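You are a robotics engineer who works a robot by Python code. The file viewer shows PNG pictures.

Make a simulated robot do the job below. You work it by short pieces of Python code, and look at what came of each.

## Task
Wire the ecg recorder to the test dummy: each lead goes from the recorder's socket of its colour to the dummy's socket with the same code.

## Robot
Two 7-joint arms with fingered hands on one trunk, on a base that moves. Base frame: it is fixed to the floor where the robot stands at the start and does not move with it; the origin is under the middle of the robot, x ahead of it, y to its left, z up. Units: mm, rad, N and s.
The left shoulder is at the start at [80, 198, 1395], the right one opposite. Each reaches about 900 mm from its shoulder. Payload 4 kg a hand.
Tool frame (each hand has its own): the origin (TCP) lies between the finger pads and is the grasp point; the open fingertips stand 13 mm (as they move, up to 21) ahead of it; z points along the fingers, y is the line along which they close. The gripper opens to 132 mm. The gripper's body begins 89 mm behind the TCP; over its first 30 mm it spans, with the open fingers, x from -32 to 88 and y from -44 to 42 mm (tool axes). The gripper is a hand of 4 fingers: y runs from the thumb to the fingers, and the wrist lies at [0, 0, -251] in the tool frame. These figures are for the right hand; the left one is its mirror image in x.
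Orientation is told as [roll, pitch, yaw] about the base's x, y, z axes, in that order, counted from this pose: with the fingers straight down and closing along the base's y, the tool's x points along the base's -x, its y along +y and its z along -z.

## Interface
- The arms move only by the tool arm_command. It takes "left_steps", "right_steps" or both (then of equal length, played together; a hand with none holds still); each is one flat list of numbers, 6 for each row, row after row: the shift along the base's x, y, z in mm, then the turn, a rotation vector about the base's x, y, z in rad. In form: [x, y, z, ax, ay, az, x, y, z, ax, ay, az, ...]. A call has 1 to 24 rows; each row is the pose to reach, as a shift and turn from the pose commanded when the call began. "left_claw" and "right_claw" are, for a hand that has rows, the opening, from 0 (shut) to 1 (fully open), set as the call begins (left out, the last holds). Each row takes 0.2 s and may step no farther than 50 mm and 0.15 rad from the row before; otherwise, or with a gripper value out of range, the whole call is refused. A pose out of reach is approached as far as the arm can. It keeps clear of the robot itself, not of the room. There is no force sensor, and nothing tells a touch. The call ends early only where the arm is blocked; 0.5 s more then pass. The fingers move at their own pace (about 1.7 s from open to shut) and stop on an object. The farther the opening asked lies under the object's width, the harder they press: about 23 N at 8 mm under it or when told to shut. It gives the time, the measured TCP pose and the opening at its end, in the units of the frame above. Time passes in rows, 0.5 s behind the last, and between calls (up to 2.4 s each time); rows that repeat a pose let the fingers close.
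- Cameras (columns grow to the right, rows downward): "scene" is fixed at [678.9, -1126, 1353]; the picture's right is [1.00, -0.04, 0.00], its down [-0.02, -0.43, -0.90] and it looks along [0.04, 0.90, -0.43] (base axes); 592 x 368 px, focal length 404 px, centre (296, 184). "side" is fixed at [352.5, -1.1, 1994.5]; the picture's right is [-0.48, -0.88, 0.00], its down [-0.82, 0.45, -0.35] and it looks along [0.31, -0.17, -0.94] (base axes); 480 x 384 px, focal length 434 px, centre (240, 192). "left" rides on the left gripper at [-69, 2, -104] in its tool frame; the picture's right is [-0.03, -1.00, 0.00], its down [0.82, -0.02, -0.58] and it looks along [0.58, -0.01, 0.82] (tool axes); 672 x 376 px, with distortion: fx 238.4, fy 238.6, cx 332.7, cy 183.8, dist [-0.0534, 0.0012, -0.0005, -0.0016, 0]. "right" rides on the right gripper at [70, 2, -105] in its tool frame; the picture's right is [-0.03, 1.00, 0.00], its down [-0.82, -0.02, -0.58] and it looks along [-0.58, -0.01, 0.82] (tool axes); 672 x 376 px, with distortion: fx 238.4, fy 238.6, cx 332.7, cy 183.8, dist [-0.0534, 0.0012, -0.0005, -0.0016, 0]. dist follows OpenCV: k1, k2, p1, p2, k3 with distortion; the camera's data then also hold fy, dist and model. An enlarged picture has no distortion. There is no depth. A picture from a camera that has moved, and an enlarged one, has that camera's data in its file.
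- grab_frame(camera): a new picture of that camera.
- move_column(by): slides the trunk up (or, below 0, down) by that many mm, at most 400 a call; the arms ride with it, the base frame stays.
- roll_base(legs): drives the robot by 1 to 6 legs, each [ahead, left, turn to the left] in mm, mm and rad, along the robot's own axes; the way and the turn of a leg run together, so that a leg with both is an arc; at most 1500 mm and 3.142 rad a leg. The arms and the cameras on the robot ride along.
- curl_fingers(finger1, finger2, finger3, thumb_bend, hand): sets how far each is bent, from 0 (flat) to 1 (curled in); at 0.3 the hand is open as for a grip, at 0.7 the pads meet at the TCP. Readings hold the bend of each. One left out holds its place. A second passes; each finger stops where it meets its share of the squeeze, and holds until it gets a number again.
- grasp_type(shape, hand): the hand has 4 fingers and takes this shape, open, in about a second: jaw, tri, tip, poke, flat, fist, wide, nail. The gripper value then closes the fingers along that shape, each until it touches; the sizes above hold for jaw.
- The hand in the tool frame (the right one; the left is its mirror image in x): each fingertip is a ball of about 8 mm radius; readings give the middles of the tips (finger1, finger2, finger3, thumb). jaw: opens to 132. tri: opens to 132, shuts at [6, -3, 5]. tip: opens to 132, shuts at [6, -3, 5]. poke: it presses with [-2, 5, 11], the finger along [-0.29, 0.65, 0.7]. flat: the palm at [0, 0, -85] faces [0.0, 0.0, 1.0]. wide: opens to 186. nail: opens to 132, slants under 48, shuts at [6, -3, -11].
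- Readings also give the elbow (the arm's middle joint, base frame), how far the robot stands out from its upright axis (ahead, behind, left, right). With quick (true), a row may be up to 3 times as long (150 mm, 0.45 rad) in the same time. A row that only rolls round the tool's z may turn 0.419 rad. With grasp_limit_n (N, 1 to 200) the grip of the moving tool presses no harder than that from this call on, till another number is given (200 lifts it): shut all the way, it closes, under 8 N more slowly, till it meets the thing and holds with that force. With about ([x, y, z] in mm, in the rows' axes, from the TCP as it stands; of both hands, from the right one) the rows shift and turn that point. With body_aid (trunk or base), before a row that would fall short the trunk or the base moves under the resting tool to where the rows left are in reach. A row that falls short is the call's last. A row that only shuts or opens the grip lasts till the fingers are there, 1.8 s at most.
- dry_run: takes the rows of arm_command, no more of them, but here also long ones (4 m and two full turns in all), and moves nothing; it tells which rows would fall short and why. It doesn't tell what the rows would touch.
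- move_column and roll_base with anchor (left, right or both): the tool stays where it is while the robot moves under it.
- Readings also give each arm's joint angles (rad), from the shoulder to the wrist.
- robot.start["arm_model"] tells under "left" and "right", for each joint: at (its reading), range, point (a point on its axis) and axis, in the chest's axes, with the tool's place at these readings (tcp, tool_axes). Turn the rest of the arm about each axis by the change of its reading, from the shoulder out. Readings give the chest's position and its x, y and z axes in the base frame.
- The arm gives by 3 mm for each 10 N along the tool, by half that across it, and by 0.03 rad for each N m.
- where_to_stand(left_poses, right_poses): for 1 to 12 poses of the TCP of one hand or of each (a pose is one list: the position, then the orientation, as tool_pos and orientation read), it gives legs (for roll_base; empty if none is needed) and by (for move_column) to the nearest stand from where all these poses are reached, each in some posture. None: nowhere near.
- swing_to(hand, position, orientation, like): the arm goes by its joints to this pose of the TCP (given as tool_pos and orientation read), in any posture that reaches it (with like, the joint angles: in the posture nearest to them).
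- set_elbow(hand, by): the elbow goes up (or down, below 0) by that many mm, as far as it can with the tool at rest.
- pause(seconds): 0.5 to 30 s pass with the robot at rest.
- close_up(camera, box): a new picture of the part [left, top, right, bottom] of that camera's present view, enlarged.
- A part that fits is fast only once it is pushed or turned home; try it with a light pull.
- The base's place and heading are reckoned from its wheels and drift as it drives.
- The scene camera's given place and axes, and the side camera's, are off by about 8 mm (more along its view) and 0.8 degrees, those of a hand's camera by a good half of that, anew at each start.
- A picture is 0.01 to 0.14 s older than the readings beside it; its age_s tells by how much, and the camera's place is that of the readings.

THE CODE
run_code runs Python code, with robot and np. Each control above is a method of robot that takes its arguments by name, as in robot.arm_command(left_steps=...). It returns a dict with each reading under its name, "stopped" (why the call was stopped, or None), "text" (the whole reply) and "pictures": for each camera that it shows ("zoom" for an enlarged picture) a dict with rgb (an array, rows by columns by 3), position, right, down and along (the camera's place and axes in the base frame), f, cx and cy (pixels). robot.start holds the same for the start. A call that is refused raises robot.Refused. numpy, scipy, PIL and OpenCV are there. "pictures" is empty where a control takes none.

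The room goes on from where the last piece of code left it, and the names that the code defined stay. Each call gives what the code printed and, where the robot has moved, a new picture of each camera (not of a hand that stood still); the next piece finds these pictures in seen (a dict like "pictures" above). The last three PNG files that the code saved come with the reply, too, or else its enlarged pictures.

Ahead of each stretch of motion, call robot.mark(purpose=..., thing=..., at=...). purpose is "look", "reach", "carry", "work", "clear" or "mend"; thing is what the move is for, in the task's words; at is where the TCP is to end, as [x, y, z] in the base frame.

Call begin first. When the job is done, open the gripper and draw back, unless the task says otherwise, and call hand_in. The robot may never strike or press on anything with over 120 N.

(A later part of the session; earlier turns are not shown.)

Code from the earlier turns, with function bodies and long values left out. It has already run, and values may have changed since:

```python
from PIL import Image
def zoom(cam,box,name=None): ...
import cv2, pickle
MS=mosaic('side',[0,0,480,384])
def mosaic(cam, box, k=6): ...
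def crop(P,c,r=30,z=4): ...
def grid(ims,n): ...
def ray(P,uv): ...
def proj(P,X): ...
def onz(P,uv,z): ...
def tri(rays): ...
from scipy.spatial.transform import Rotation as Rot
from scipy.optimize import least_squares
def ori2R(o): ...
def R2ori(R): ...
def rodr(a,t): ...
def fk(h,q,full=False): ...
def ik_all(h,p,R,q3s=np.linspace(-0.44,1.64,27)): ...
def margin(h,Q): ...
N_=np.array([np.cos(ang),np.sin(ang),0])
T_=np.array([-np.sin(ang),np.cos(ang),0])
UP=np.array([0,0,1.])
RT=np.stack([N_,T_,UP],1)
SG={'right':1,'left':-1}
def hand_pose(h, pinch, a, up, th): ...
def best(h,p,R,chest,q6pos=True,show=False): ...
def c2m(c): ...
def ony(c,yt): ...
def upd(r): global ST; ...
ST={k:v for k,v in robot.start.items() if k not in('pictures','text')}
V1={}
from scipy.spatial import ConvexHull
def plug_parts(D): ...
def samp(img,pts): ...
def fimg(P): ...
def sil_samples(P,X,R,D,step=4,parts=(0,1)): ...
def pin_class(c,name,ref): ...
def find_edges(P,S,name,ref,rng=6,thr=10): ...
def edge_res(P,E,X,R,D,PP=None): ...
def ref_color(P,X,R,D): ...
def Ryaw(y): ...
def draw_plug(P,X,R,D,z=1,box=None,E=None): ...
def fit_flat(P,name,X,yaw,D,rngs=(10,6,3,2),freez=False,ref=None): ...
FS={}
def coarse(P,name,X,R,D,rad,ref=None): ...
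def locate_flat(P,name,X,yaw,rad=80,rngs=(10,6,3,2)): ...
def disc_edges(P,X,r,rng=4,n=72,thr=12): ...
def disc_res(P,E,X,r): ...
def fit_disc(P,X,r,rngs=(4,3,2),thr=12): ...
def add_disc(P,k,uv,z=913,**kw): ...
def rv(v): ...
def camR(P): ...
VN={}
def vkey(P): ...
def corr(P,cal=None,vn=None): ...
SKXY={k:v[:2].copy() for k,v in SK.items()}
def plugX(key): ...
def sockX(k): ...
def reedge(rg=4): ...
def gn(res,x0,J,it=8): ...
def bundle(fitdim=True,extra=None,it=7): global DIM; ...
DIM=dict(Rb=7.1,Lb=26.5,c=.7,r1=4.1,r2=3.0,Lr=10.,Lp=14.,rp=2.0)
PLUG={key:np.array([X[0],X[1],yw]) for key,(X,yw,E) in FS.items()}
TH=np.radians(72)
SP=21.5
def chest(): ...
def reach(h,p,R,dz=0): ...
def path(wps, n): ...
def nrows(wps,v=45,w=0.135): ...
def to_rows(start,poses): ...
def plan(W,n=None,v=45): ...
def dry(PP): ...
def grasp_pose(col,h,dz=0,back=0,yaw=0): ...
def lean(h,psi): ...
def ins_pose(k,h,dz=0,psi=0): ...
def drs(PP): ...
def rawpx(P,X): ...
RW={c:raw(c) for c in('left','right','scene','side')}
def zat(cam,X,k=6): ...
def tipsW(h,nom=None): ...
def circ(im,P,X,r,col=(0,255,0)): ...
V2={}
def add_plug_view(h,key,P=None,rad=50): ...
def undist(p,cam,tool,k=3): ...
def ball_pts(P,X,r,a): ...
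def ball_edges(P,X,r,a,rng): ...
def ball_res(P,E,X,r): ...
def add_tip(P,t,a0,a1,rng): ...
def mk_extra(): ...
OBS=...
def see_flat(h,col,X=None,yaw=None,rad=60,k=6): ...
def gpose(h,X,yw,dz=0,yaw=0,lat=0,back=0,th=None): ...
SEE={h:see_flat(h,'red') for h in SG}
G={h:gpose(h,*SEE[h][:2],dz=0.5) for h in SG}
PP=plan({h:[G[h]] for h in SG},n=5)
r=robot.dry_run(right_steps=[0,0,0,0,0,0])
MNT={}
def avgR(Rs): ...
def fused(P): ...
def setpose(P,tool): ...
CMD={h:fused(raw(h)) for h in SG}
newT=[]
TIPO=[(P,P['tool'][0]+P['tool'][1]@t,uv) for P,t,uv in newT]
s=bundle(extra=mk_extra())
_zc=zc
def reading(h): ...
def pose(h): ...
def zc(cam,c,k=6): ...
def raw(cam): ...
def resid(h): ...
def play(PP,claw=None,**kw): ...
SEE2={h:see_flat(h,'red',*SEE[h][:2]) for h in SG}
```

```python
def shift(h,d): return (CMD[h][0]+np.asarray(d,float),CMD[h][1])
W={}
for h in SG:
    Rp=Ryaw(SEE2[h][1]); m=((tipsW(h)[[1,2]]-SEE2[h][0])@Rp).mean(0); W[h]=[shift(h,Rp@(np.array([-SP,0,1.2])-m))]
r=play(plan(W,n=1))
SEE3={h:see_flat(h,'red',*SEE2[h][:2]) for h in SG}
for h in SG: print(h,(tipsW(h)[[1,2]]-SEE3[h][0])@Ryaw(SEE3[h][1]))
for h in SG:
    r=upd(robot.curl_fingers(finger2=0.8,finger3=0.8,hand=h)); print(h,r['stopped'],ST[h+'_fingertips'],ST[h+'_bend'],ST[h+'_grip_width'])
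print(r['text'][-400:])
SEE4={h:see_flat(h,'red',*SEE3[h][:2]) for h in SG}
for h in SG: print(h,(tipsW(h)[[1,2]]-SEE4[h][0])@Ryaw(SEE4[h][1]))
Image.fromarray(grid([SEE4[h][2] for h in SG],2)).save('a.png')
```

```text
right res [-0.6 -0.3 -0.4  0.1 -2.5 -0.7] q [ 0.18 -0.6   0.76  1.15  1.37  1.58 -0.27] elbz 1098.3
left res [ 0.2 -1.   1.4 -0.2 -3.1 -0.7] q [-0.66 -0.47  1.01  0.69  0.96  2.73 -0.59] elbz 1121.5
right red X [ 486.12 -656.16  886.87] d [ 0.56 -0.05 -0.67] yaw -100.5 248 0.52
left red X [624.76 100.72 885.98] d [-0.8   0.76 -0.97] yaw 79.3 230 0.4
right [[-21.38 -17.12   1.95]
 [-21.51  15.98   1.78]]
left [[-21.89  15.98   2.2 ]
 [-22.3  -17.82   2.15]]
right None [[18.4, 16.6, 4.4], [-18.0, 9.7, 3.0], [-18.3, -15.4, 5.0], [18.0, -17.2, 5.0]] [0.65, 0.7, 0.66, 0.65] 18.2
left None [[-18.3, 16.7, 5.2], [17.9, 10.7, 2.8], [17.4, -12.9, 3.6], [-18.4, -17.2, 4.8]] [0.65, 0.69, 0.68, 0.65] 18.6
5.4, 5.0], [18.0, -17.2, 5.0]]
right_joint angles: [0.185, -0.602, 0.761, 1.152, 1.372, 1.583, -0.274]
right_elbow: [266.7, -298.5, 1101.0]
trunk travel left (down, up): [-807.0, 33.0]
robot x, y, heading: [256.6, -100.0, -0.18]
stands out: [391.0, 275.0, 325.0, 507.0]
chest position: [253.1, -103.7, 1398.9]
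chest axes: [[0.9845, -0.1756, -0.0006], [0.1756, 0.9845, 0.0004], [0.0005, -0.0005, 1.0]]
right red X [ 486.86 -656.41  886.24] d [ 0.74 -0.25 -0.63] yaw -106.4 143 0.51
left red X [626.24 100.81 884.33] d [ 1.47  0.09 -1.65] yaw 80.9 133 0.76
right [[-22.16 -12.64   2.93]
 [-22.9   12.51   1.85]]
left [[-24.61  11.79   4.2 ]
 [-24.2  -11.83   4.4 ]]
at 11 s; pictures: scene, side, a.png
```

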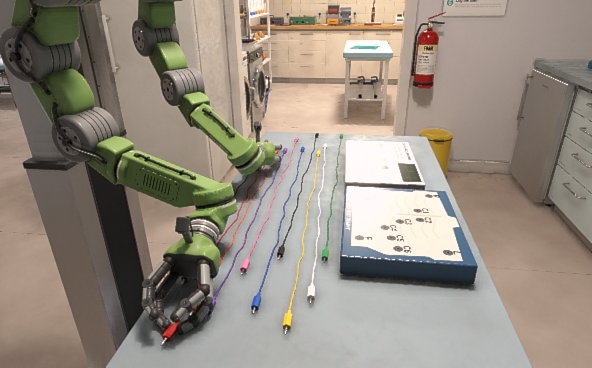

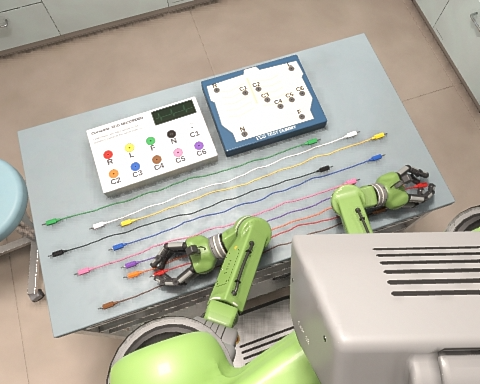

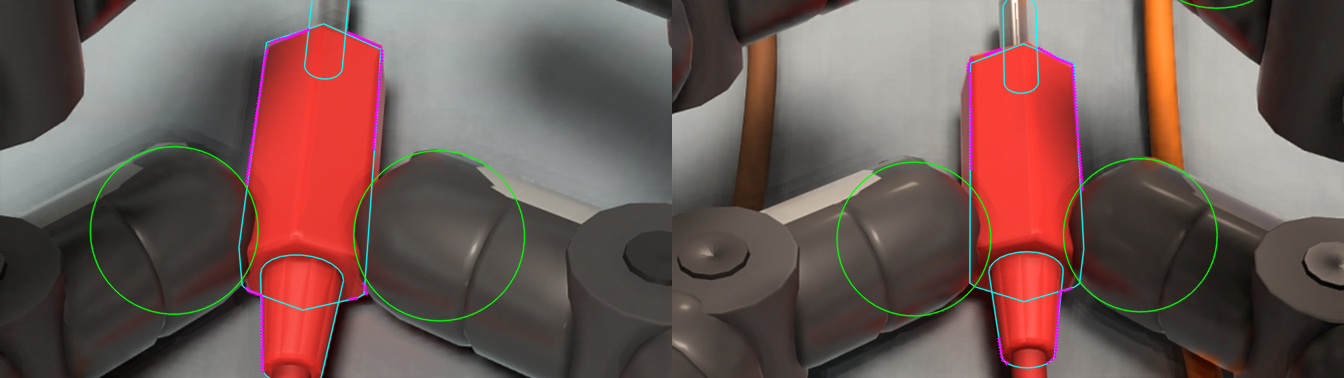

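```python
from scipy.spatial.transform import Slerp
def NT(n,t,z): return n*N_+t*T_+z*UP
def Aoff(h): return np.array([-18.*SG[h],0,5])
def pinch(h,P=None): p,R=P or CMD[h]; return p+R@Aoff(h)
def at_pinch(h,X,R): return (X-R@Aoff(h),R)
def slerp(Ra,Rb,f): return Slerp([0,1],Rot.from_matrix([Ra,Rb]))(f).as_matrix()
def seg_dist(o,d,a,b):
    # distance between rays (o,d[n]) and segment a-b, and ray depth there
    ts=np.linspace(0,1,9); Q=a+np.outer(ts,b-a)-o; al=d@Q.T; ds=np.sqrt(np.maximum((Q**2).sum(1)[None]-al**2,0)); i=ds.argmin(1); r=np.arange(len(d)); return ds[r,i],al[r,i]
def finger_caps(h):
    p,R=CMD[h]; C=[]
    for t in np.array(ST[h+'_fingertips']):
        s=np.sign(t[1]); j=t+[0,s*17,-15]; C.append((p+R@t,p+R@j,8.8)); C.append((p+R@(j+[4,0,0]),p+R@(j-[4,0,0]),12))
    return C
def all_samples(P,X,R,caps,step=4):
    S,uv=sil_samples(P,X,R,DIM,step,parts=(0,1,2)); PPt=plug_parts(DIM); V=PPt[0]; o=R.T@(P['position']-X); S=list(S)
    hull1=ConvexHull(uv[1]).equations; hull3=ConvexHull(uv[3]).equations
    def vis(i): 
        n=V[i%6]+V[(i+1)%6]; n=np.array([0,n[1],n[2]]); n/=np.linalg.norm(n); v=o-V[i%6]; return n@v/np.linalg.norm(v)
    for i in range(6):
        if vis(i)>0.03 and vis(i-1)>0.03:
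            a,b=uv[0][i],uv[0][i+6]; d=b-a; L=np.linalg.norm(d); nr=np.array([d[1],-d[0]])/L
            for t in (np.arange(int(L/step/1.5))+0.5)/int(L/step/1.5): S.append(np.array([0,i,i+6,t,*(a+t*d),*nr]))
    S=np.array(S); off=np.cumsum([0]+[len(p) for p in PPt]); VV=np.vstack(PPt); k=S[:,0].astype(int)
    W=X+(VV[off[k]+S[:,1].astype(int)]*(1-S[:,3:4])+VV[off[k]+S[:,2].astype(int)]*S[:,3:4])@R.T
    d=W-P['position']; L=np.linalg.norm(d,axis=1); d/=L[:,None]; ok=np.ones(len(S),bool)
    for a,b,r in caps:
        ds,al=seg_dist(P['position'],d,a,b); ok&=~((ds<r)&(al<L+8))
    return S[ok]
def grad_edges(P,S,rng,thr=5):
    ts=np.arange(-rng-1.5,rng+1.51,0.5); tg=np.stack([-S[:,7],S[:,6]],1); c=0
    for u in (-1.5,0,1.5): c=c+samp(fimg(P),(S[:,4:6]+u*tg)[:,None]+ts[None,:,None]*S[:,None,6:8])/3
    g=np.linalg.norm(c[:,4:]-c[:,:-4],axis=-1); tt=ts[2:-2]; pk=np.zeros_like(g); pk[:,1:-1]=(g[:,1:-1]>=g[:,2:])&(g[:,1:-1]>=g[:,:-2])
    sc=np.sqrt(g)*pk*np.exp(-0.5*(tt/(0.7*rng))**2)*(g>thr); i=np.clip(sc.argmax(1),1,len(tt)-2); r=np.arange(len(S))
    a,b,cc=g[r,i-1],g[r,i],g[r,i+1]; t=tt[i]+0.5*np.clip(0.5*(a-cc)/np.minimum(a-2*b+cc,-1e-6),-1,1); H,W=P['rgb'].shape[:2]
    ok=(sc.max(1)>0)&(S[:,4]>3)&(S[:,4]<W-3)&(S[:,5]>3)&(S[:,5]<H-3); E=S.copy(); E[:,4:6]+=t[:,None]*S[:,6:8]; return E[ok],np.minimum(b,60)[ok]
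def fit6(views,X,R,rngs=(10,7,5,3,2.5),prior=None):
    # views: list of (corrected view, caps)
    PPt=plug_parts(DIM); X0,R0_=X.copy(),R.copy()
    for rg in rngs:
        Es=[grad_edges(Q,all_samples(Q,X,R,caps),rg) for Q,caps in views]
        def f(v):
            Rn=R@rv(v[3:]*0.02); Xn=X+R@v[:3]+(R-Rn)@[-13,0,0]
            r=[edge_res(Q,E,Xn,Rn,DIM,PPt)*np.sqrt(w/30) for (Q,_),(E,w) in zip(views,Es)]
            r.append((Xn-X0)*0.3); r.append(Rot.from_matrix(R0_.T@Rn).as_rotvec()*[8,3,3])
            if prior: r.append(prior(Xn,Rn))
            return np.concatenate(r)
        s=least_squares(f,np.zeros(6),loss='cauchy',f_scale=max(0.6,rg/5)); v=s.x; Rn=R@rv(v[3:]*0.02); X=X+R@v[:3]+(R-Rn)@[-13,0,0]; R=Rn
    n=sum(len(e[0]) for e in Es); return X,R,Es,(abs(s.fun[:n])<0.8).sum(),n
INH={}
def inhand_world(h): p,R=CMD[h]; return p+R@INH[h][0],R@INH[h][1]
def see_hand(h,X=None,R=None,k=5,multi=True,P=None):
    if X is None: X,R=inhand_world(h)
    RW[h]=raw(h); P=P or zat(h,X+R@[-10,0,0],k); Q=corr(P); caps=finger_caps(h); c=tipsW(h)[[1,2]].mean(0); best_=None
    starts=[(0,0)]+([(0.12,0),(-0.12,0),(0,0.08),(0,-0.08)] if multi else [])
    for pv,yw in starts:
        Rs=R@rv([0,pv,yw]); Xs=c+Rs@(R.T@(X-c)); o=fit6([(Q,caps)],Xs,Rs)
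        if best_ is None or o[3]>best_[3]: best_=o
    X,R,Es,ni,n=best_; p,Rt=CMD[h]; INH[h]=(Rt.T@(X-p),Rt.T@R); a=INH[h][1][:,0]
    print(h,'inl',ni,n,'pinch in plug',R.T@(c-X),'theta',np.degrees(np.arctan2(a[2],a[0]*SG[h])).round(1),'side',np.degrees(np.arcsin(a[1])).round(1),'roll',np.degrees(np.arcsin(INH[h][1][1,2])).round(1),'tip(tool)',INH[h][0]+a*DIM['Lp'])
    return draw_plug(Q,X,R,DIM,1,None,Es[0][0]),P
ims=[see_hand(h,SEE4[h][0],Ryaw(SEE4[h][1]))[0] for h in SG]; Image.fromarray(grid(ims,2)).save('a.png')
RI={h:ins_pose('rR' if h=='left' else 'dR',h)[1] for h in SG}
def wp(h,n,t,z,f,Rg,Ri): return at_pinch(h,NT(n,t,z),slerp(Rg,Ri,f))
RG={h:CMD[h][1] for h in SG}
print({h:pinch(h)@RT for h in SG},sockX('rR')@RT,sockX('dR')@RT)
WC={'left':[(602,178,935,.05),(680,200,1030,.3),(850,285,1065,.7),(1000,320,1050,1),(965,250,1035,1)],'right':[(603,-548,935,.05),(680,-505,1030,.3),(850,-405,1065,.7),(1030,-290,1050,1),(1050,-115,1035,1)]}
W={h:[wp(h,*w,RG[h],RI[h]) for w in WC[h]] for h in SG}
PP=plan(W); print(len(PP['left']),drs(PP))
```

```text
right inl 116 148 pinch in plug [-21.43   0.21   0.54] theta 73.7 side 6.3 roll -4.4 tip(tool) [-8.8   1.27 37.93]
left inl 123 144 pinch in plug [-23.33   0.08   2.36] theta 73.0 side 2.3 roll -9.0 tip(tool) [ 9.    0.66 39.55]
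{'right': array([ 590.49, -543.25,  888.48]), 'left': array([599.38, 182.41, 887.74])} [948.63 230.71 923.87] [1044.23 -112.34  923.89]
23 ['every row is in reach']
at 11 s; pictures: scene, side, a.png
```

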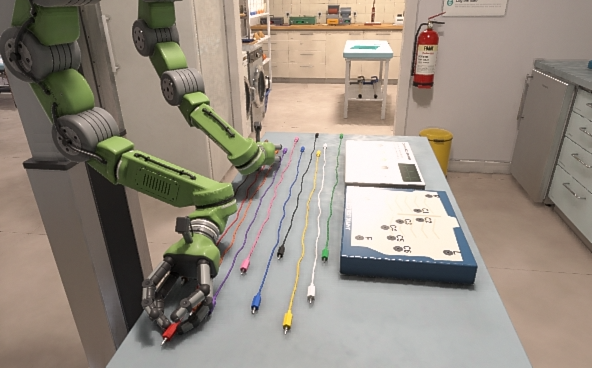

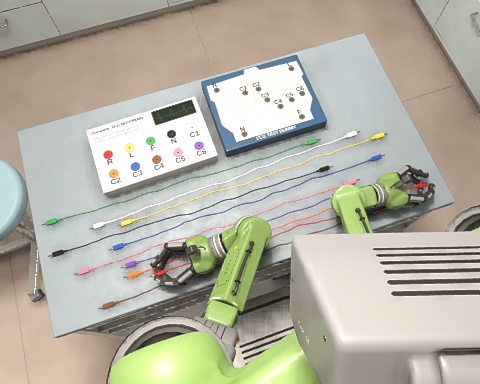

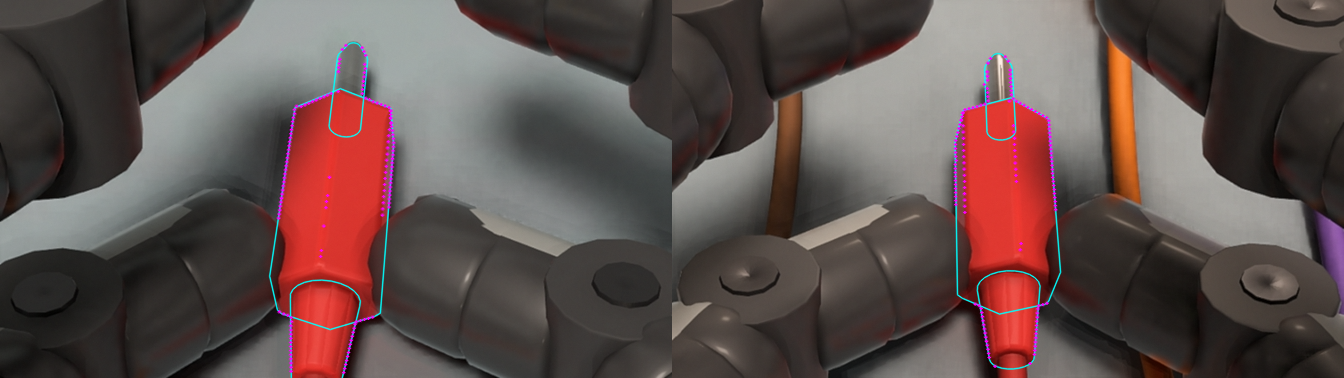

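```python
def drs(PP):
    return [l for l in dry(PP).split('\n') if 'fingertips' not in l]
robot.mark(purpose='carry',thing='red lead',at=ins_pose('dR','right')[0].round().tolist())
W={'left':[wp('left',601,180,903,.0,RG['left'],RI['left']),wp('left',630,178,975,.15,RG['left'],RI['left'])],'right':[wp('right',592,-541,903,.0,RG['right'],RI['right']),wp('right',625,-525,975,.15,RG['right'],RI['right'])]}
r=play(plan(W,n=5))
ims=[see_hand(h)[0] for h in SG]; Image.fromarray(grid(ims,2)).save('a.png')
for h in SG: print(ST[h+'_fingertips'])
```

```text
left res [-0.3 -0.7  0.6  1.9 -3.1  1.6] q [-0.52 -0.64  1.45  0.68  0.89  2.88 -0.71] elbz 1175.0
right res [ 0.2  0.3 -0.6  0.7  2.  -1. ] q [ 0.17 -0.58  0.94  1.33  1.45  1.93 -0.58] elbz 1115.9
right inl 125 151 pinch in plug [-21.95  -0.05   1.55] theta 72.1 side 6.3 roll -4.5 tip(tool) [-8.62  1.16 38.47]
left inl 125 149 pinch in plug [-23.79   0.88   3.13] theta 71.8 side 2.0 roll -9.4 tip(tool) [ 9.05  0.57 40.01]
[[18.4, 16.6, 4.4], [-18.0, 9.7, 3.0], [-18.3, -15.4, 5.0], [18.0, -17.2, 5.0]]
[[-18.3, 16.7, 5.2], [18.1, 12.1, 2.6], [17.4, -12.9, 3.6], [-18.4, -17.2, 4.8]]
at 14 s; pictures: scene, right, left, side, a.png
```

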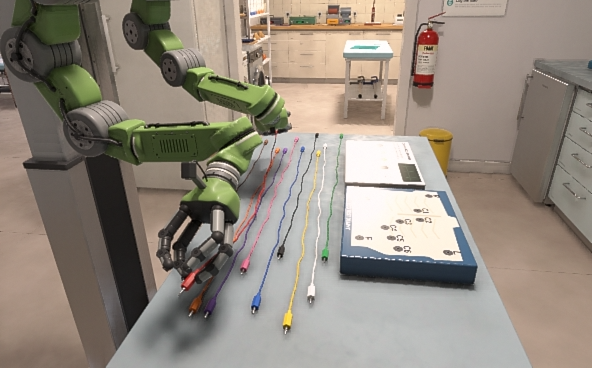

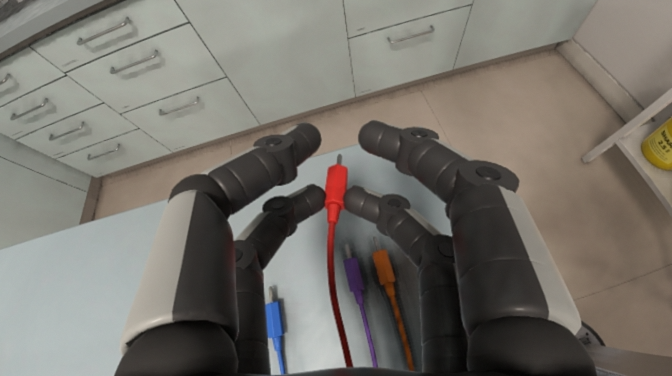

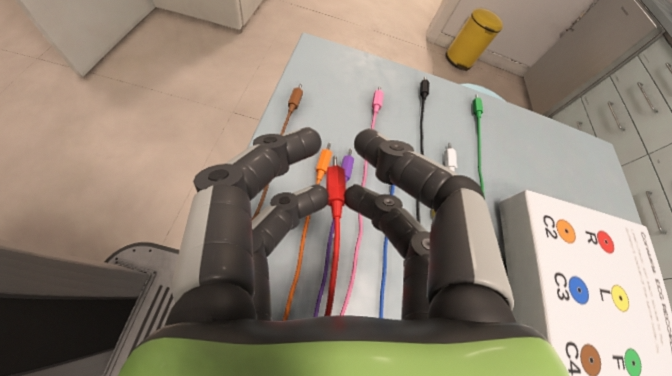

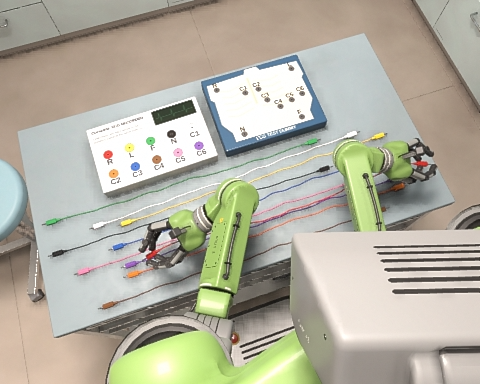

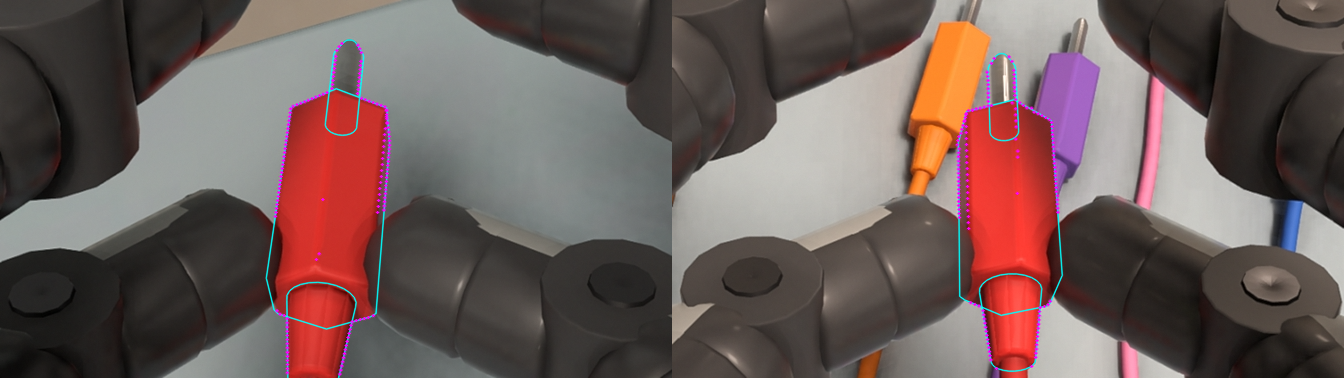

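```python
WC={'left':[(700,205,1035,.35),(850,285,1065,.7),(1000,320,1045,1)],'right':[(700,-495,1035,.35),(850,-405,1065,.7),(1035,-280,1045,1)]}
W={h:[wp(h,*w,RG[h],RI[h]) for w in WC[h]] for h in SG}
PP=plan(W); d=drs(PP); print(len(PP['left']),d)
if 'every row' in d[0]:
    r=play(PP)
    ims=[see_hand(h)[0] for h in SG]; Image.fromarray(grid(ims,2)).save('a.png')
    Image.fromarray(mosaic('side',[60,20,380,212],3)['rgb']).save('b.png')
```

```text
16 ['every row is in reach']
right res [ 1.4  3.3  0.3  3.  -1.9 -6.9] q [0.03 0.87 0.1  0.9  2.55 1.9  0.93] elbz 1226.0
left res [-0.9  0.9  0.1  0.8 -5.5  1.2] q [0.32 0.74 0.31 0.84 2.62 1.93 0.65] elbz 1223.2
right inl 145 171 pinch in plug [-22.09  -0.15   1.66] theta 72.4 side 5.2 roll -5.7 tip(tool) [-8.88  0.42 38.76]
left inl 130 152 pinch in plug [-23.79   0.42   3.75] theta 71.2 side 0.9 roll -9.3 tip(tool) [ 9.1  -0.04 40.18]
at 19 s; pictures: scene, right, left, side, a.png, b.png
```

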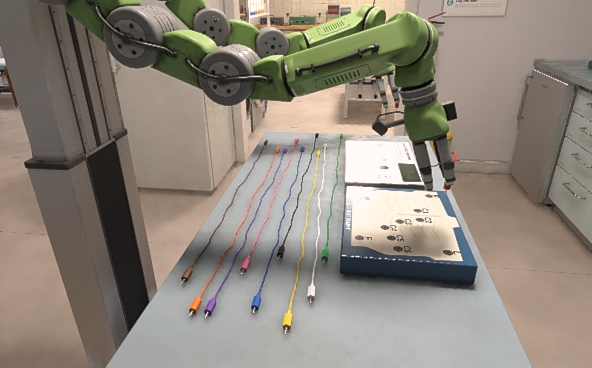

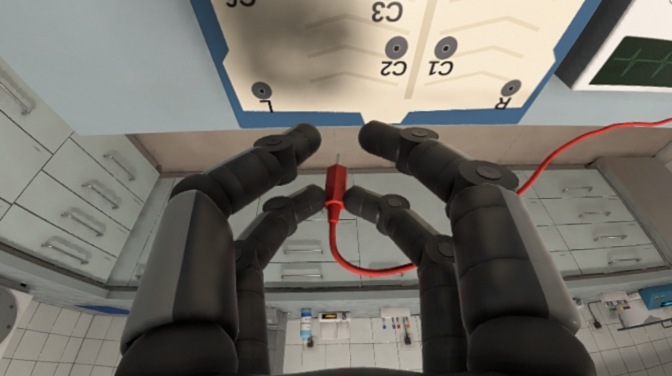

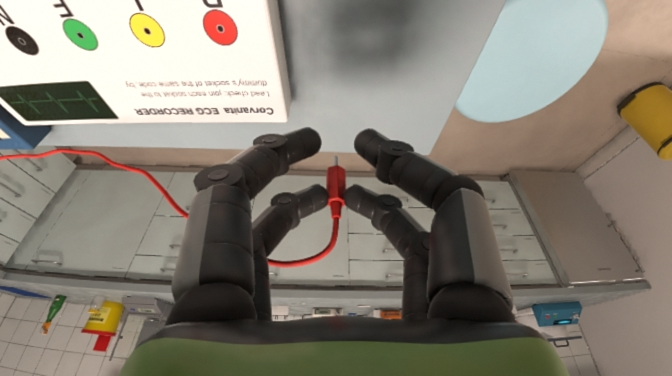

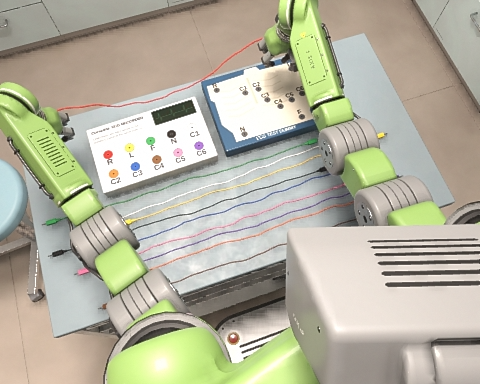

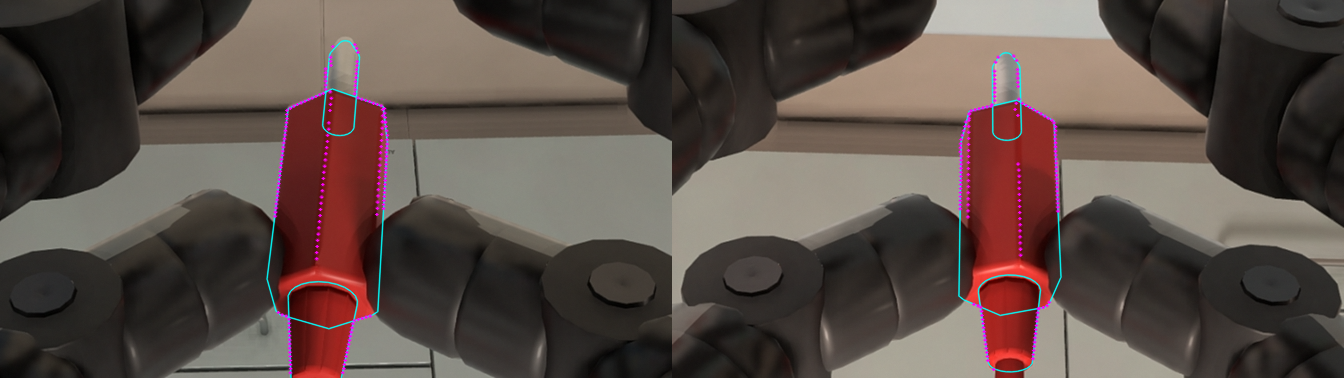

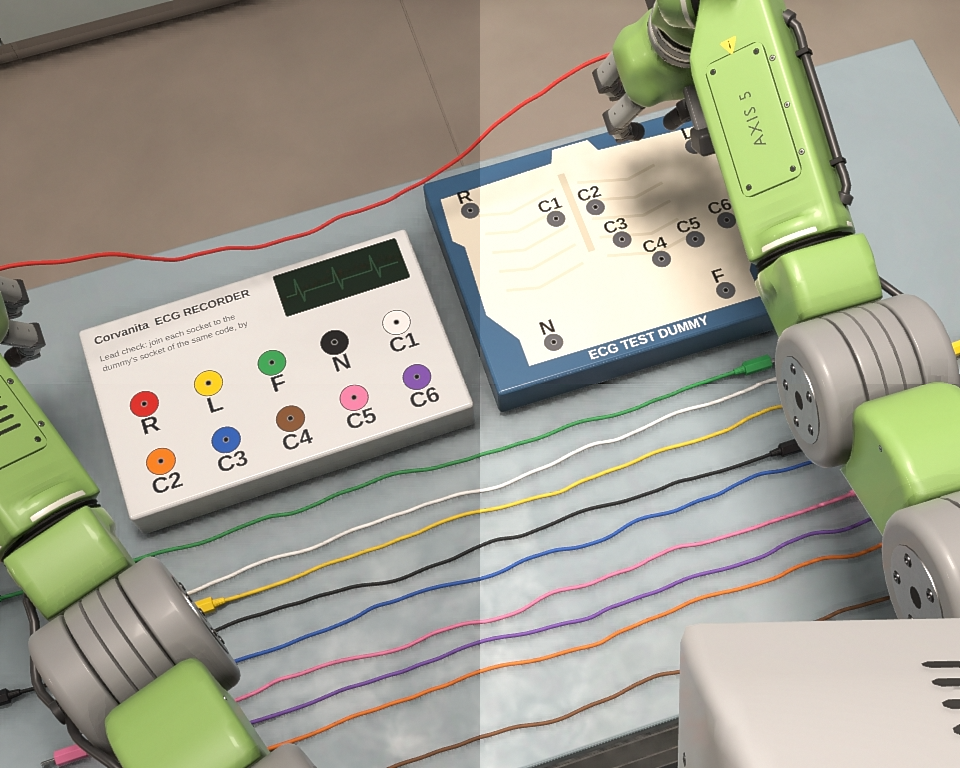

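```python
RD={'r':13.2,'d':8.98}
def coarse_disc(Q,X,r,rad=60):
    a=np.linspace(0,2*np.pi,40); uv=proj(Q,X+r*np.stack([np.cos(a),np.sin(a),0*a],1)); lo=np.floor(uv.min(0)-8).astype(int); hi=np.ceil(uv.max(0)+8).astype(int)
    T=np.zeros((hi[1]-lo[1],hi[0]-lo[0]),np.float32); cv2.polylines(T,[np.round((uv-lo-0.5)*16).astype(np.int32)],True,1,3,cv2.LINE_8,4)
    g=cv2.GaussianBlur(Q['rgb'].astype(np.float32).mean(-1),(0,0),1.2); g=np.minimum(np.hypot(cv2.Sobel(g,-1,1,0),cv2.Sobel(g,-1,0,1)),80)
    sub=cv2.warpAffine(g,np.array([[1,0,-lo[0]+rad],[0,1,-lo[1]+rad]],float),(T.shape[1]+2*rad,T.shape[0]+2*rad))
    m=cv2.matchTemplate(sub,T,cv2.TM_CCORR); j,i=np.unravel_index(m.argmax(),m.shape); return onz(Q,proj(Q,X)+[i-rad,j-rad],X[2])
def see_sock(h,k,P=None,add=False,X=None,rad=60,quiet=False):
    X=sockX(k) if X is None else X; P=P or zat(h,X); Q=corr(P)
    X1=coarse_disc(Q,X,RD[k[0]],rad); X2,r,E,e=fit_disc(Q,X1,RD[k[0]],(6,4,2),thr=6)
    X3=Q['position']+(X2-Q['position'])*RD[k[0]]/r
    if not quiet: print(h,k,'d',(X2-sockX(k))@RT,'r',round(r,2),'by size',(X3-sockX(k))@RT,len(E),round(e,2))
    if add and len(E)>45: OBS.append((P,'pt',k,proj(Q,X2)))
    return X2,X3,E,P
for h in SG: RW[h]=raw(h)
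for k in('dR','dL','dC1','dC2'): see_sock('right',k,add=True)
for k in('rR','rL','rF','rN'): see_sock('left',k,add=True)
import re
s=bundle(extra=mk_extra()); print([p for p in s.per if p[2]>1.5]); print(np.array(list(VN.values())))
for k in('rR','rC3','rC5','dC1','dF'):
    Q=corr(MS); print(k,round(fit_disc(Q,sockX(k),RD[k[0]])[1],2),end=' ')
```

```text
right dR d [-2.33 -4.49  0.  ] r 8.94 by size [-1.76 -3.7  -0.94] 72 0.14
right dL d [-0.06 -4.74  0.  ] r 9.08 by size [-1.42 -4.    2.23] 72 0.27
right dC1 d [-1.63 -4.56  0.  ] r 9.06 by size [-2.42 -5.4   1.82] 72 0.24
right dC2 d [-1.29 -4.56  0.  ] r 9.07 by size [-2.14 -5.08  1.98] 72 0.22
left rR d [ 0.55 -2.74  0.  ] r 13.2 by size [ 0.56 -2.75 -0.04] 72 0.29
left rL d [ 0.65 -3.25  0.  ] r 13.22 by size [ 0.52 -3.01  0.34] 72 0.22
left rF d [ 0.68 -4.02  0.  ] r 13.24 by size [ 0.44 -3.37  0.63] 72 0.21
left rN d [ 0.76 -4.85  0.  ] r 13.25 by size [ 0.46 -3.83  0.77] 72 0.2
('cal', 'side') [-1.23 -2.35  3.33  0.73  3.25 15.7 ] sd [0.96 1.05 1.06 0.85 0.75 0.74]
('cal', 'scene') [-10.71  -6.18   6.06   3.97  -4.55  12.41] sd [0.81 0.67 1.05 0.46 0.75 0.59]
('cal', 'left') [ -1.56   0.14 -10.97  -3.12  -1.55   0.09] sd [0.27 0.31 0.34 1.98 1.51 1.39]
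('cal', 'right') [-3.72  0.49  4.79  0.87  1.61  2.86] sd [0.22 0.27 0.47 1.8  1.37 1.37]
hz [886.44 924.5  924.5 ] [0.51 0.5  0.49] dim [ 6.87 26.    0.69  3.95  2.7   9.98] tilt [-0.36 -0.15] rms 0.63
[('side', ('white', 'right'), np.float64(1.6))]
[[-1.64  0.18  1.2  -0.36  1.24  0.22]
 [-0.72 -0.38  0.76 -0.08 -0.5  -0.9 ]
 [ 0.15 -0.09 -0.66  9.28  2.06  0.84]
 [ 0.73 -0.63 -0.12 -2.   -1.12  2.19]
 [ 0.63  3.04 -0.15  2.43 -0.58 -6.82]
 [ 0.06  0.23 -0.59  1.95 -0.41 -0.59]]
rR 13.09 rC3 13.1 rC5 13.17 dC1 9.01 dF 8.95
at 19 s; pictures: 254_zoom.png, 255_zoom.png, 256_zoom.png
```

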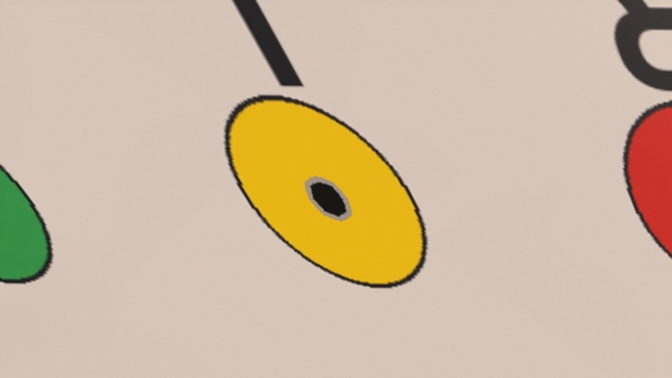

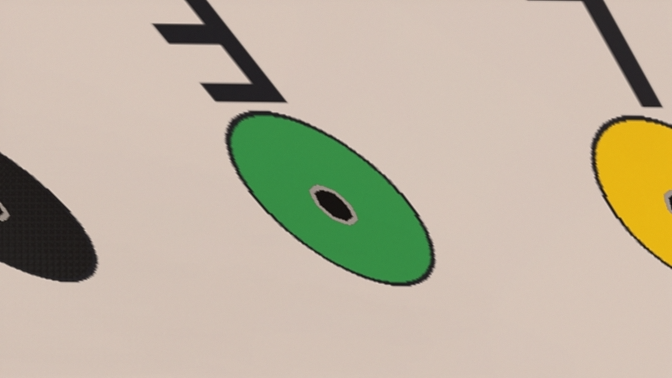

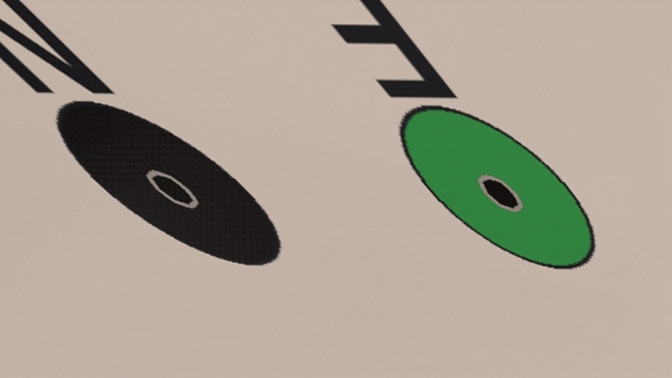

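```python
RD={'r':13.15,'d':9.0}
def tip_pose(h,X,psi=0,tilt=0):
    # tool pose with the pin tip at X and the plug upright
    Xh,Rh=INH[h]; a=Rh[:,0]; u=np.array([SG[h],0,0.]); u=u-a*(a@u); u/=np.linalg.norm(u); L=lean(h,psi)
    aw=-UP*np.cos(tilt)-L*np.sin(tilt); uw=L*np.cos(tilt)-UP*np.sin(tilt)
    R=np.stack([aw,uw,np.cross(aw,uw)],1)@np.stack([a,u,np.cross(a,u)],1).T
    return (X-R@(Xh+a*DIM['Lp']),R)
TL=np.radians(-1.5)
def b_clear(h,P):
    T=P[0]+np.array(ST[h+'_fingertips'])@P[1].T; return (T[[0,3],2]-8-(P[0]+P[1]@INH[h][0])[2]).round(1)
TGT={'left':'rR','right':'dR'}
for tl in (0,0.03,-0.03): print(tl,{h:b_clear(h,tip_pose(h,sockX(TGT[h]),0,tl)) for h in SG})
W={h:[tip_pose(h,sockX(TGT[h])+[0,0,45+16])] for h in SG}
PP=plan(W,v=35); d=drs(PP); print(len(PP['left']),d)
def column(by):
    r=upd(robot.move_column(by=by))
    for h in SG: CMD[h]=shift(h,[0,0,by])
    for h in SG: print(h,'res',resid(h).round(1),np.round(ST[h+'_joint angles'],2))
    print(ST['chest position'],r['stopped'])
if 'every row' in d[0]:
    r=play(PP); print(ST['chest position']); column(-45)
    for h in SG: robot.grab_frame(camera=h)
    Image.fromarray(grid([raw(h)['rgb'] for h in SG],2)).save('a.png')
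```

```text
0 {'right': array([1. , 3.6]), 'left': array([2. , 2.9])}
0.03 {'right': array([-0.1,  2.5]), 'left': array([0.9, 1.8])}
-0.03 {'right': array([2. , 4.6]), 'left': array([3.1, 4. ])}
6 ['every row is in reach']
right res [-0.6  0.7  0.   3.5  0.3 -7.1] q [-0.28  1.12 -0.07  0.59  2.47  1.64  1.39] elbz 1275.4
left res [-1.1  0.2  0.8 -2.2 -3.8  2.1] q [0.18 0.36 0.49 1.18 2.47 2.09 0.7 ] elbz 1159.4
[257.9, -102.7, 1399.6]
right res [ 0.  -0.2  0.8  3.8  1.2 -5.6] [-0.28  1.12 -0.07  0.6   2.47  1.66  1.38]
left res [-0.7  0.3  1.3 -4.  -4.5  0.2] [0.18 0.36 0.5  1.17 2.47 2.1  0.7 ]
[257.1, -102.7, 1352.0] None
at 23 s; pictures: scene, right, left, side, a.png
```

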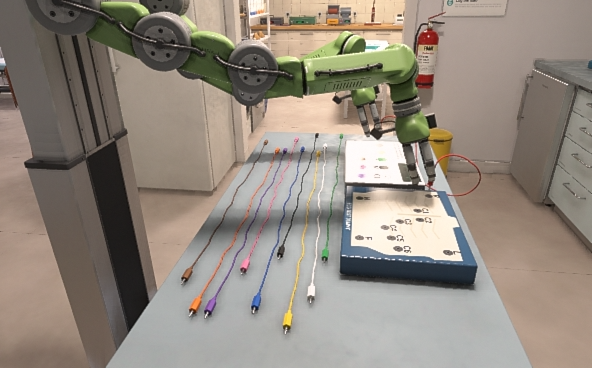

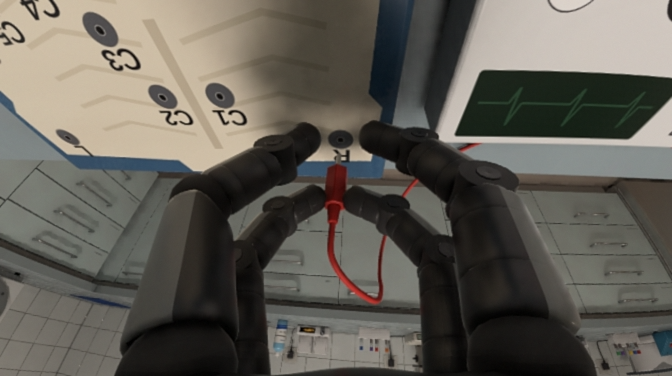

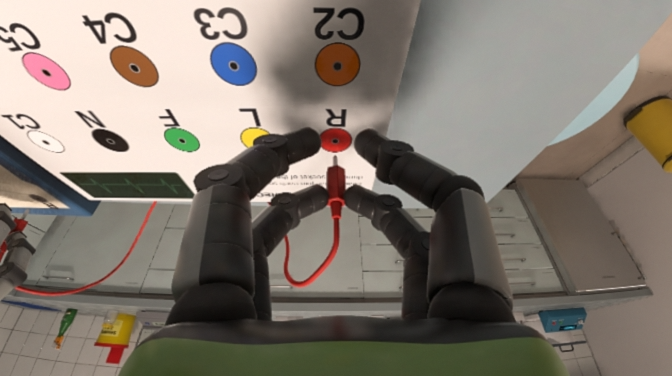

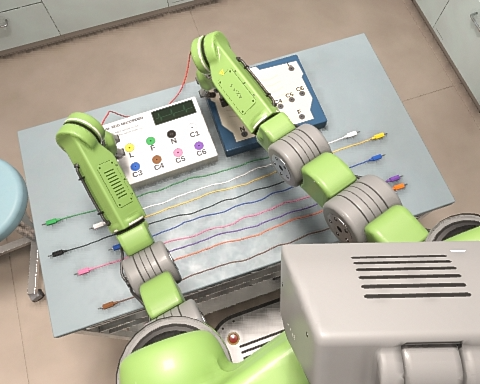

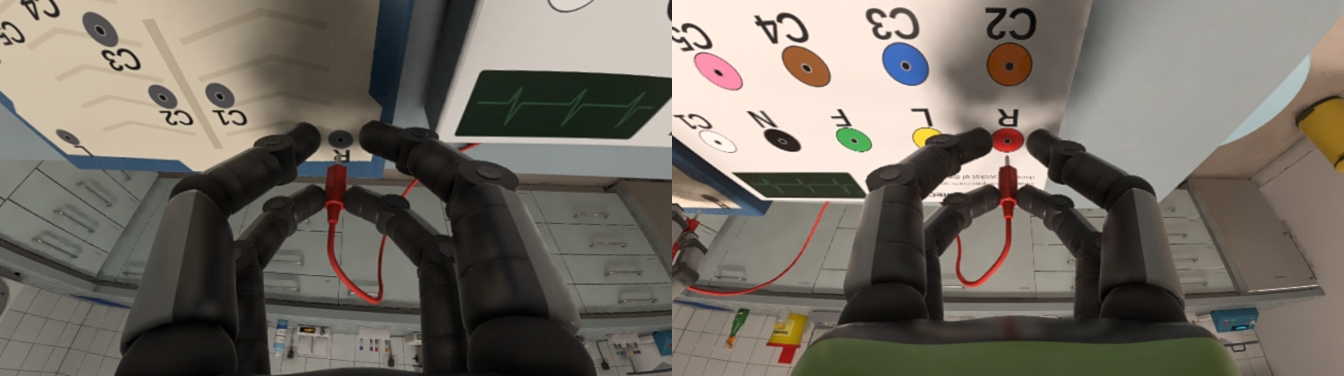

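```python
USED=set()
def vis_socks(h,k0,nmax=6):
    out=[]; Q=corr(RW[h]); caps=finger_caps(h)
    for k in sorted(SKXY,key=lambda k:np.linalg.norm(sockX(k)-sockX(k0))):
        X=sockX(k)
        if (k in USED and k!=k0) or (X-Q['position'])@Q['along']<30 or np.linalg.norm(X-sockX(k0))>260: continue
        u=rawpx(RW[h],X)
        if 15<u[0]<657 and 10<u[1]<300:
            d=(X-Q['position'])[None]; d/=np.linalg.norm(d)
            if k==k0 or all(seg_dist(Q['position'],d,a,b)[0][0]>r+3 for a,b,r in caps): out.append(k)
    return out[:nmax]
def locate_hand(h,k0,add=False,verbose=False):
    RW[h]=raw(h); f=RW[h]['fused']; ob=[]
    for k in vis_socks(h,k0):
        try: X2,X3,E,P=see_sock(h,k,quiet=not verbose,rad=45)
        except Exception as e: continue
        if len(E)>(25 if k==k0 else 50): ob.append((k,P,E,proj(corr(P),X2)))
        if add and len(E)>50: OBS.append((P,'pt',k,proj(corr(P),X2)))
    pr=np.r_[f[0]-CMD[h][0],Rot.from_matrix(f[1]@CMD[h][1].T).as_rotvec()*1e3]; pr[:3]*=0.7
    def res(v):
        r=[disc_res(corr(P,None,v[:6]),E,sockX(k)+(0 if k==k0 else np.r_[v[7+2*i:9+2*i],0]),RD[k[0]]+v[6])*0.8 for i,(k,P,E,c) in enumerate(ob)]
        return np.concatenate(r+[(v[:6]-pr)/[1.2,1.2,1,3,3,4],[v[6]/0.04],v[7:]/0.12])
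    s=least_squares(res,np.r_[pr,np.zeros(1+2*len(ob))],loss='soft_l1',f_scale=1.5); v=s.x
    print(h,[o[0] for o in ob],'vn',v[:6].round(1),'read',pr.round(1),'dr',v[6].round(2),'map',abs(v[7:]).max().round(2))
    return v[:6]
def true_tool(h,v): return (CMD[h][0]+v[:3],rv(v[3:]*1e-3)@CMD[h][1])
VNOW={}
def align(h,k,add=False,multi=True,verbose=False):
    v=locate_hand(h,k,add,verbose); VNOW[h]=v; im,P=see_hand(h,multi=multi); p,R=true_tool(h,v)
    X=p+R@INH[h][0]; Rp=R@INH[h][1]; tip=X+Rp[:,0]*DIM['Lp']; e=tip-sockX(k)
    print('   TIP-SOCK (n,t,z)',e@RT,'axis',(Rp[:,0]@RT)[:2].round(3).tolist())
    Q=corr(P,None,v); a=np.linspace(0,2*np.pi,40)
    for r_ in (2.3,RD[k[0]]): cv2.polylines(im,[((proj(Q,sockX(k)+r_*np.stack([np.cos(a),np.sin(a),0*a],1))-0.5)*16).astype(np.int32)],True,(0,255,0),1,cv2.LINE_AA,4)
    return e,(X,Rp),im
def scene_check(h,k,XR,cam='scene',box=(60,55),z=4):
    RW[cam]=raw(cam); P=zat(cam,sockX(k)+[0,0,20]); Q=corr(P); X,R=XR
    im=draw_plug(Q,X+0*R[:,0],R,DIM,z,box); c=proj(Q,X+R@[-11,0,0]); o=np.array([int(c[0]-box[0]),int(c[1]-box[1])]); a=np.linspace(0,2*np.pi,40)
    cv2.polylines(im,[(((proj(Q,sockX(k)+RD[k[0]]*np.stack([np.cos(a),np.sin(a),0*a],1))-o)*z-0.5)*16).astype(np.int32)],True,(0,255,0),1,cv2.LINE_AA,4)
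    return im
AL={h:align(h,TGT[h],add=True,verbose=True) for h in SG}
Image.fromarray(grid([AL[h][2] for h in SG],2)).save('a.png')
Image.fromarray(grid([scene_check(h,TGT[h],AL[h][1],box=(70,95),z=3) for h in SG],2)).save('b.png')
```

```text
right dR d [1.22 0.23 0.  ] r 8.99 by size [ 1.32  0.23 -0.11] 72 0.14
right dC1 d [ 1.72 -0.09  0.  ] r 9.07 by size [1.06 0.61 1.04] 67 0.31
right dC2 d [ 2.09 -0.26  0.  ] r 9.09 by size [1.3  0.98 1.25] 72 0.19
right dC3 d [ 2.03 -0.41  0.  ] r 9.08 by size [1.72 0.74 1.07] 72 0.24
right dL d [ 3.25 -1.04  0.  ] r 9.06 by size [2.56 0.44 0.77] 72 0.23
right ['dR', 'dC1', 'dC2', 'dC3', 'dL'] vn [-1.2 -0.1  0.1  3.3  0.8 -5.8] read [ 0.7  0.1  0.2  3.8  0.5 -6.1] dr 0.03 map 0.07
right inl 142 178 pinch in plug [-22.24  -0.27   2.17] theta 70.0 side 5.9 roll -5.9 tip(tool) [-7.86  0.83 38.62]
   TIP-SOCK (n,t,z) [-2.25  0.15 15.84] axis [-0.043, 0.017]
left rR d [-0.09  0.11  0.  ] r 12.95 by size [ 1.91  0.2  -2.06] 60 0.27
left rC2 d [0.54 0.21 0.  ] r 13.03 by size [ 1.17  0.26 -1.2 ] 67 0.43
left rC3 d [0.41 0.59 0.  ] r 12.99 by size [ 1.27 -0.06 -1.62] 66 0.35
left rF d [-0.4   1.29  0.  ] r 12.93 by size [ 1.83 -0.63 -2.29] 72 0.22
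left rC4 d [0.32 1.09 0.  ] r 12.98 by size [ 1.26 -0.4  -1.76] 70 0.34
left rN d [-0.57  2.05  0.  ] r 12.93 by size [ 1.7  -0.92 -2.32] 71 0.2
left ['rR', 'rC2', 'rC3', 'rF', 'rC4', 'rN'] vn [-1.2  0.2  1.  -3.1 -4.3  0.5] read [-0.6  0.5  0.9 -3.4 -4.4  0.4] dr -0.04 map 0.06
left inl 124 149 pinch in plug [-23.34   0.27   3.19] theta 71.1 side 1.1 roll -8.7 tip(tool) [ 8.61  0.12 39.55]
   TIP-SOCK (n,t,z) [-1.72 -0.27 17.51] axis [0.002, -0.006]
at 23 s; pictures: a.png, b.png
```

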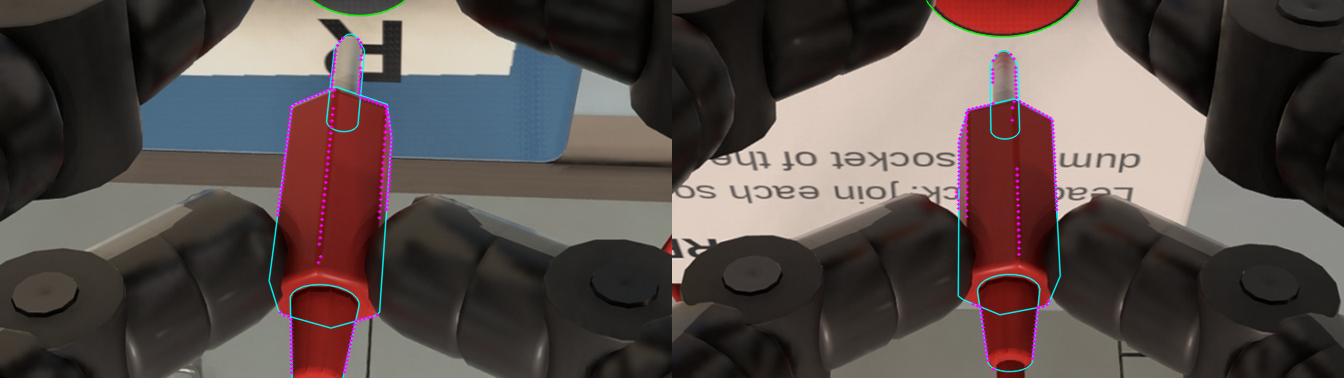

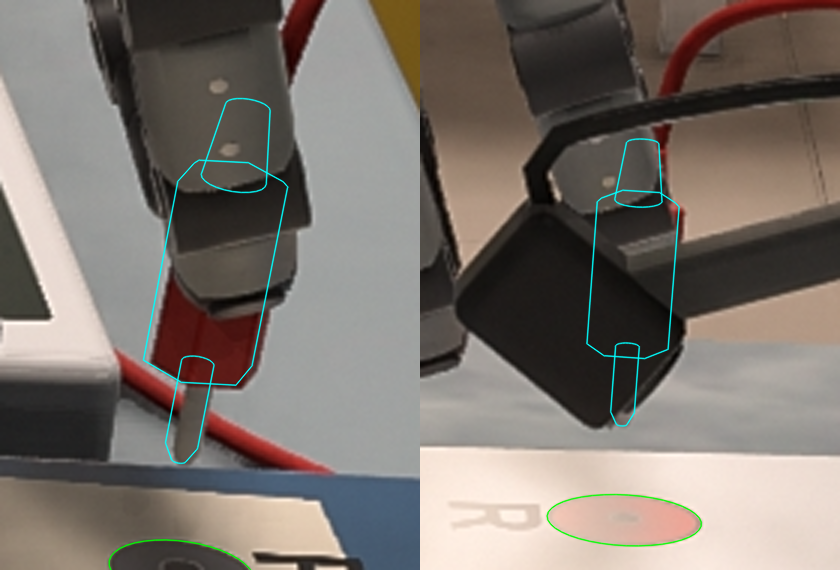

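```python
def two_view(h,k,XR,cam='scene'):
    RW[h]=raw(h); RW[cam]=raw(cam); X,R=XR; v=VNOW[h]
    Qh=corr(zat(h,X+R@[-6,0,0],5),None,v); Qs=corr(zat(cam,sockX(k)+[0,0,20]))
    try:
        Xs,r,E,e=fit_disc(Qs,sockX(k),RD[k[0]],(3,2),thr=4); d=proj(Qs,Xs)-proj(Qs,sockX(k))
        if len(E)>35 and np.linalg.norm(d)<2.5: Qs['cx']+=d[0]; Qs['cy']+=d[1]
    except Exception: d=None
    p,Rt=true_tool(h,v); caps=[(p+Rt@CMD[h][1].T@(a-CMD[h][0]),p+Rt@CMD[h][1].T@(b-CMD[h][0]),r) for a,b,r in finger_caps(h)]
    X2,R2,Es,ni,n=fit6([(Qh,caps),(Qs,[(a,b,r+3) for a,b,r in caps])],X,R,rngs=(3,2.5,2))
    e=X2+R2[:,0]*DIM['Lp']-sockX(k); print('   2view',h,len(Es[1][0]),'TIP-SOCK',e@RT,'axis',(R2[:,0]@RT)[:2].round(3).tolist(),'disc px',d)
    return e,(X2,R2),draw_plug(Qs,X2,R2,DIM,3,(70,80),Es[1][0])
def corr_pose(h,k,e,XR,z,tilt=0,upright=True):
    # commanded pose that puts the tip z above socket k, given measured error e and measured plug pose
    a=XR[1][:,0]; p,R=CMD[h]; tipc=p+R@(INH[h][0]+INH[h][1][:,0]*DIM['Lp'])
    L=R[:,0]*SG[h]*[1,1,0]; L/=np.linalg.norm(L); aw=-UP*np.cos(tilt)-L*np.sin(tilt)
    dR=rv(np.cross(a,aw)) if upright else np.eye(3)
    return (tipc-e+[0,0,z]+dR@(p-tipc),dR@R)
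tv=two_view('right','dR',AL['right'][1]); AL['right']=tv
W={h:[corr_pose(h,TGT[h],*AL[h][:2],3,tilt=-0.01)] for h in SG}
r=play(plan(W,n=3))
AL={h:align(h,TGT[h]) for h in SG}
tv=two_view('right','dR',AL['right'][1])
Image.fromarray(grid([AL[h][2] for h in SG],2)).save('a.png')
Image.fromarray(grid([tv[2],scene_check('left','rR',AL['left'][1],box=(70,80),z=3)],2)).save('b.png')
```

```text
2view right 32 TIP-SOCK [-1.63  0.09 15.36] axis [-0.052, 0.018] disc px [0.03 0.04]
right res [ 0.3  0.2  0.6  1.4  1.8 -6.9] q [-0.3   1.07 -0.07  0.65  2.45  1.61  1.42] elbz 1210.8
left res [-1.4  1.   0.5 -4.6 -3.5  2.2] q [0.18 0.38 0.47 1.15 2.48 2.05 0.72] elbz 1112.3
right ['dR', 'dC1', 'dC2', 'dC3', 'dL'] vn [-0.3  0.2  0.7  1.3  0.4 -7.7] read [ 0.2  0.2  0.4  1.4  1.8 -6.9] dr 0.04 map 0.07
right inl 142 175 pinch in plug [-22.13  -0.2    1.84] theta 71.0 side 5.9 roll -6.0 tip(tool) [-8.23  0.83 38.59]
   TIP-SOCK (n,t,z) [0.56 0.37 4.27] axis [0.018, -0.005]
left ['rR', 'rC2', 'rC3', 'rF', 'rC4', 'rN'] vn [-1.7  0.5  0.3 -3.4 -5.6  0.7] read [-1.   0.7  0.3 -4.6 -3.5  2.2] dr -0.04 map 0.05
left inl 126 153 pinch in plug [-23.35   0.28   3.2 ] theta 71.1 side 1.1 roll -8.7 tip(tool) [ 8.64  0.14 39.56]
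   TIP-SOCK (n,t,z) [-0.43  0.25  2.31] axis [-0.008, -0.001]
   2view right 32 TIP-SOCK [0.75 0.34 3.92] axis [0.002, -0.003] disc px [0.07 0.04]
at 25 s; pictures: scene, right, left, side, a.png, b.png
```

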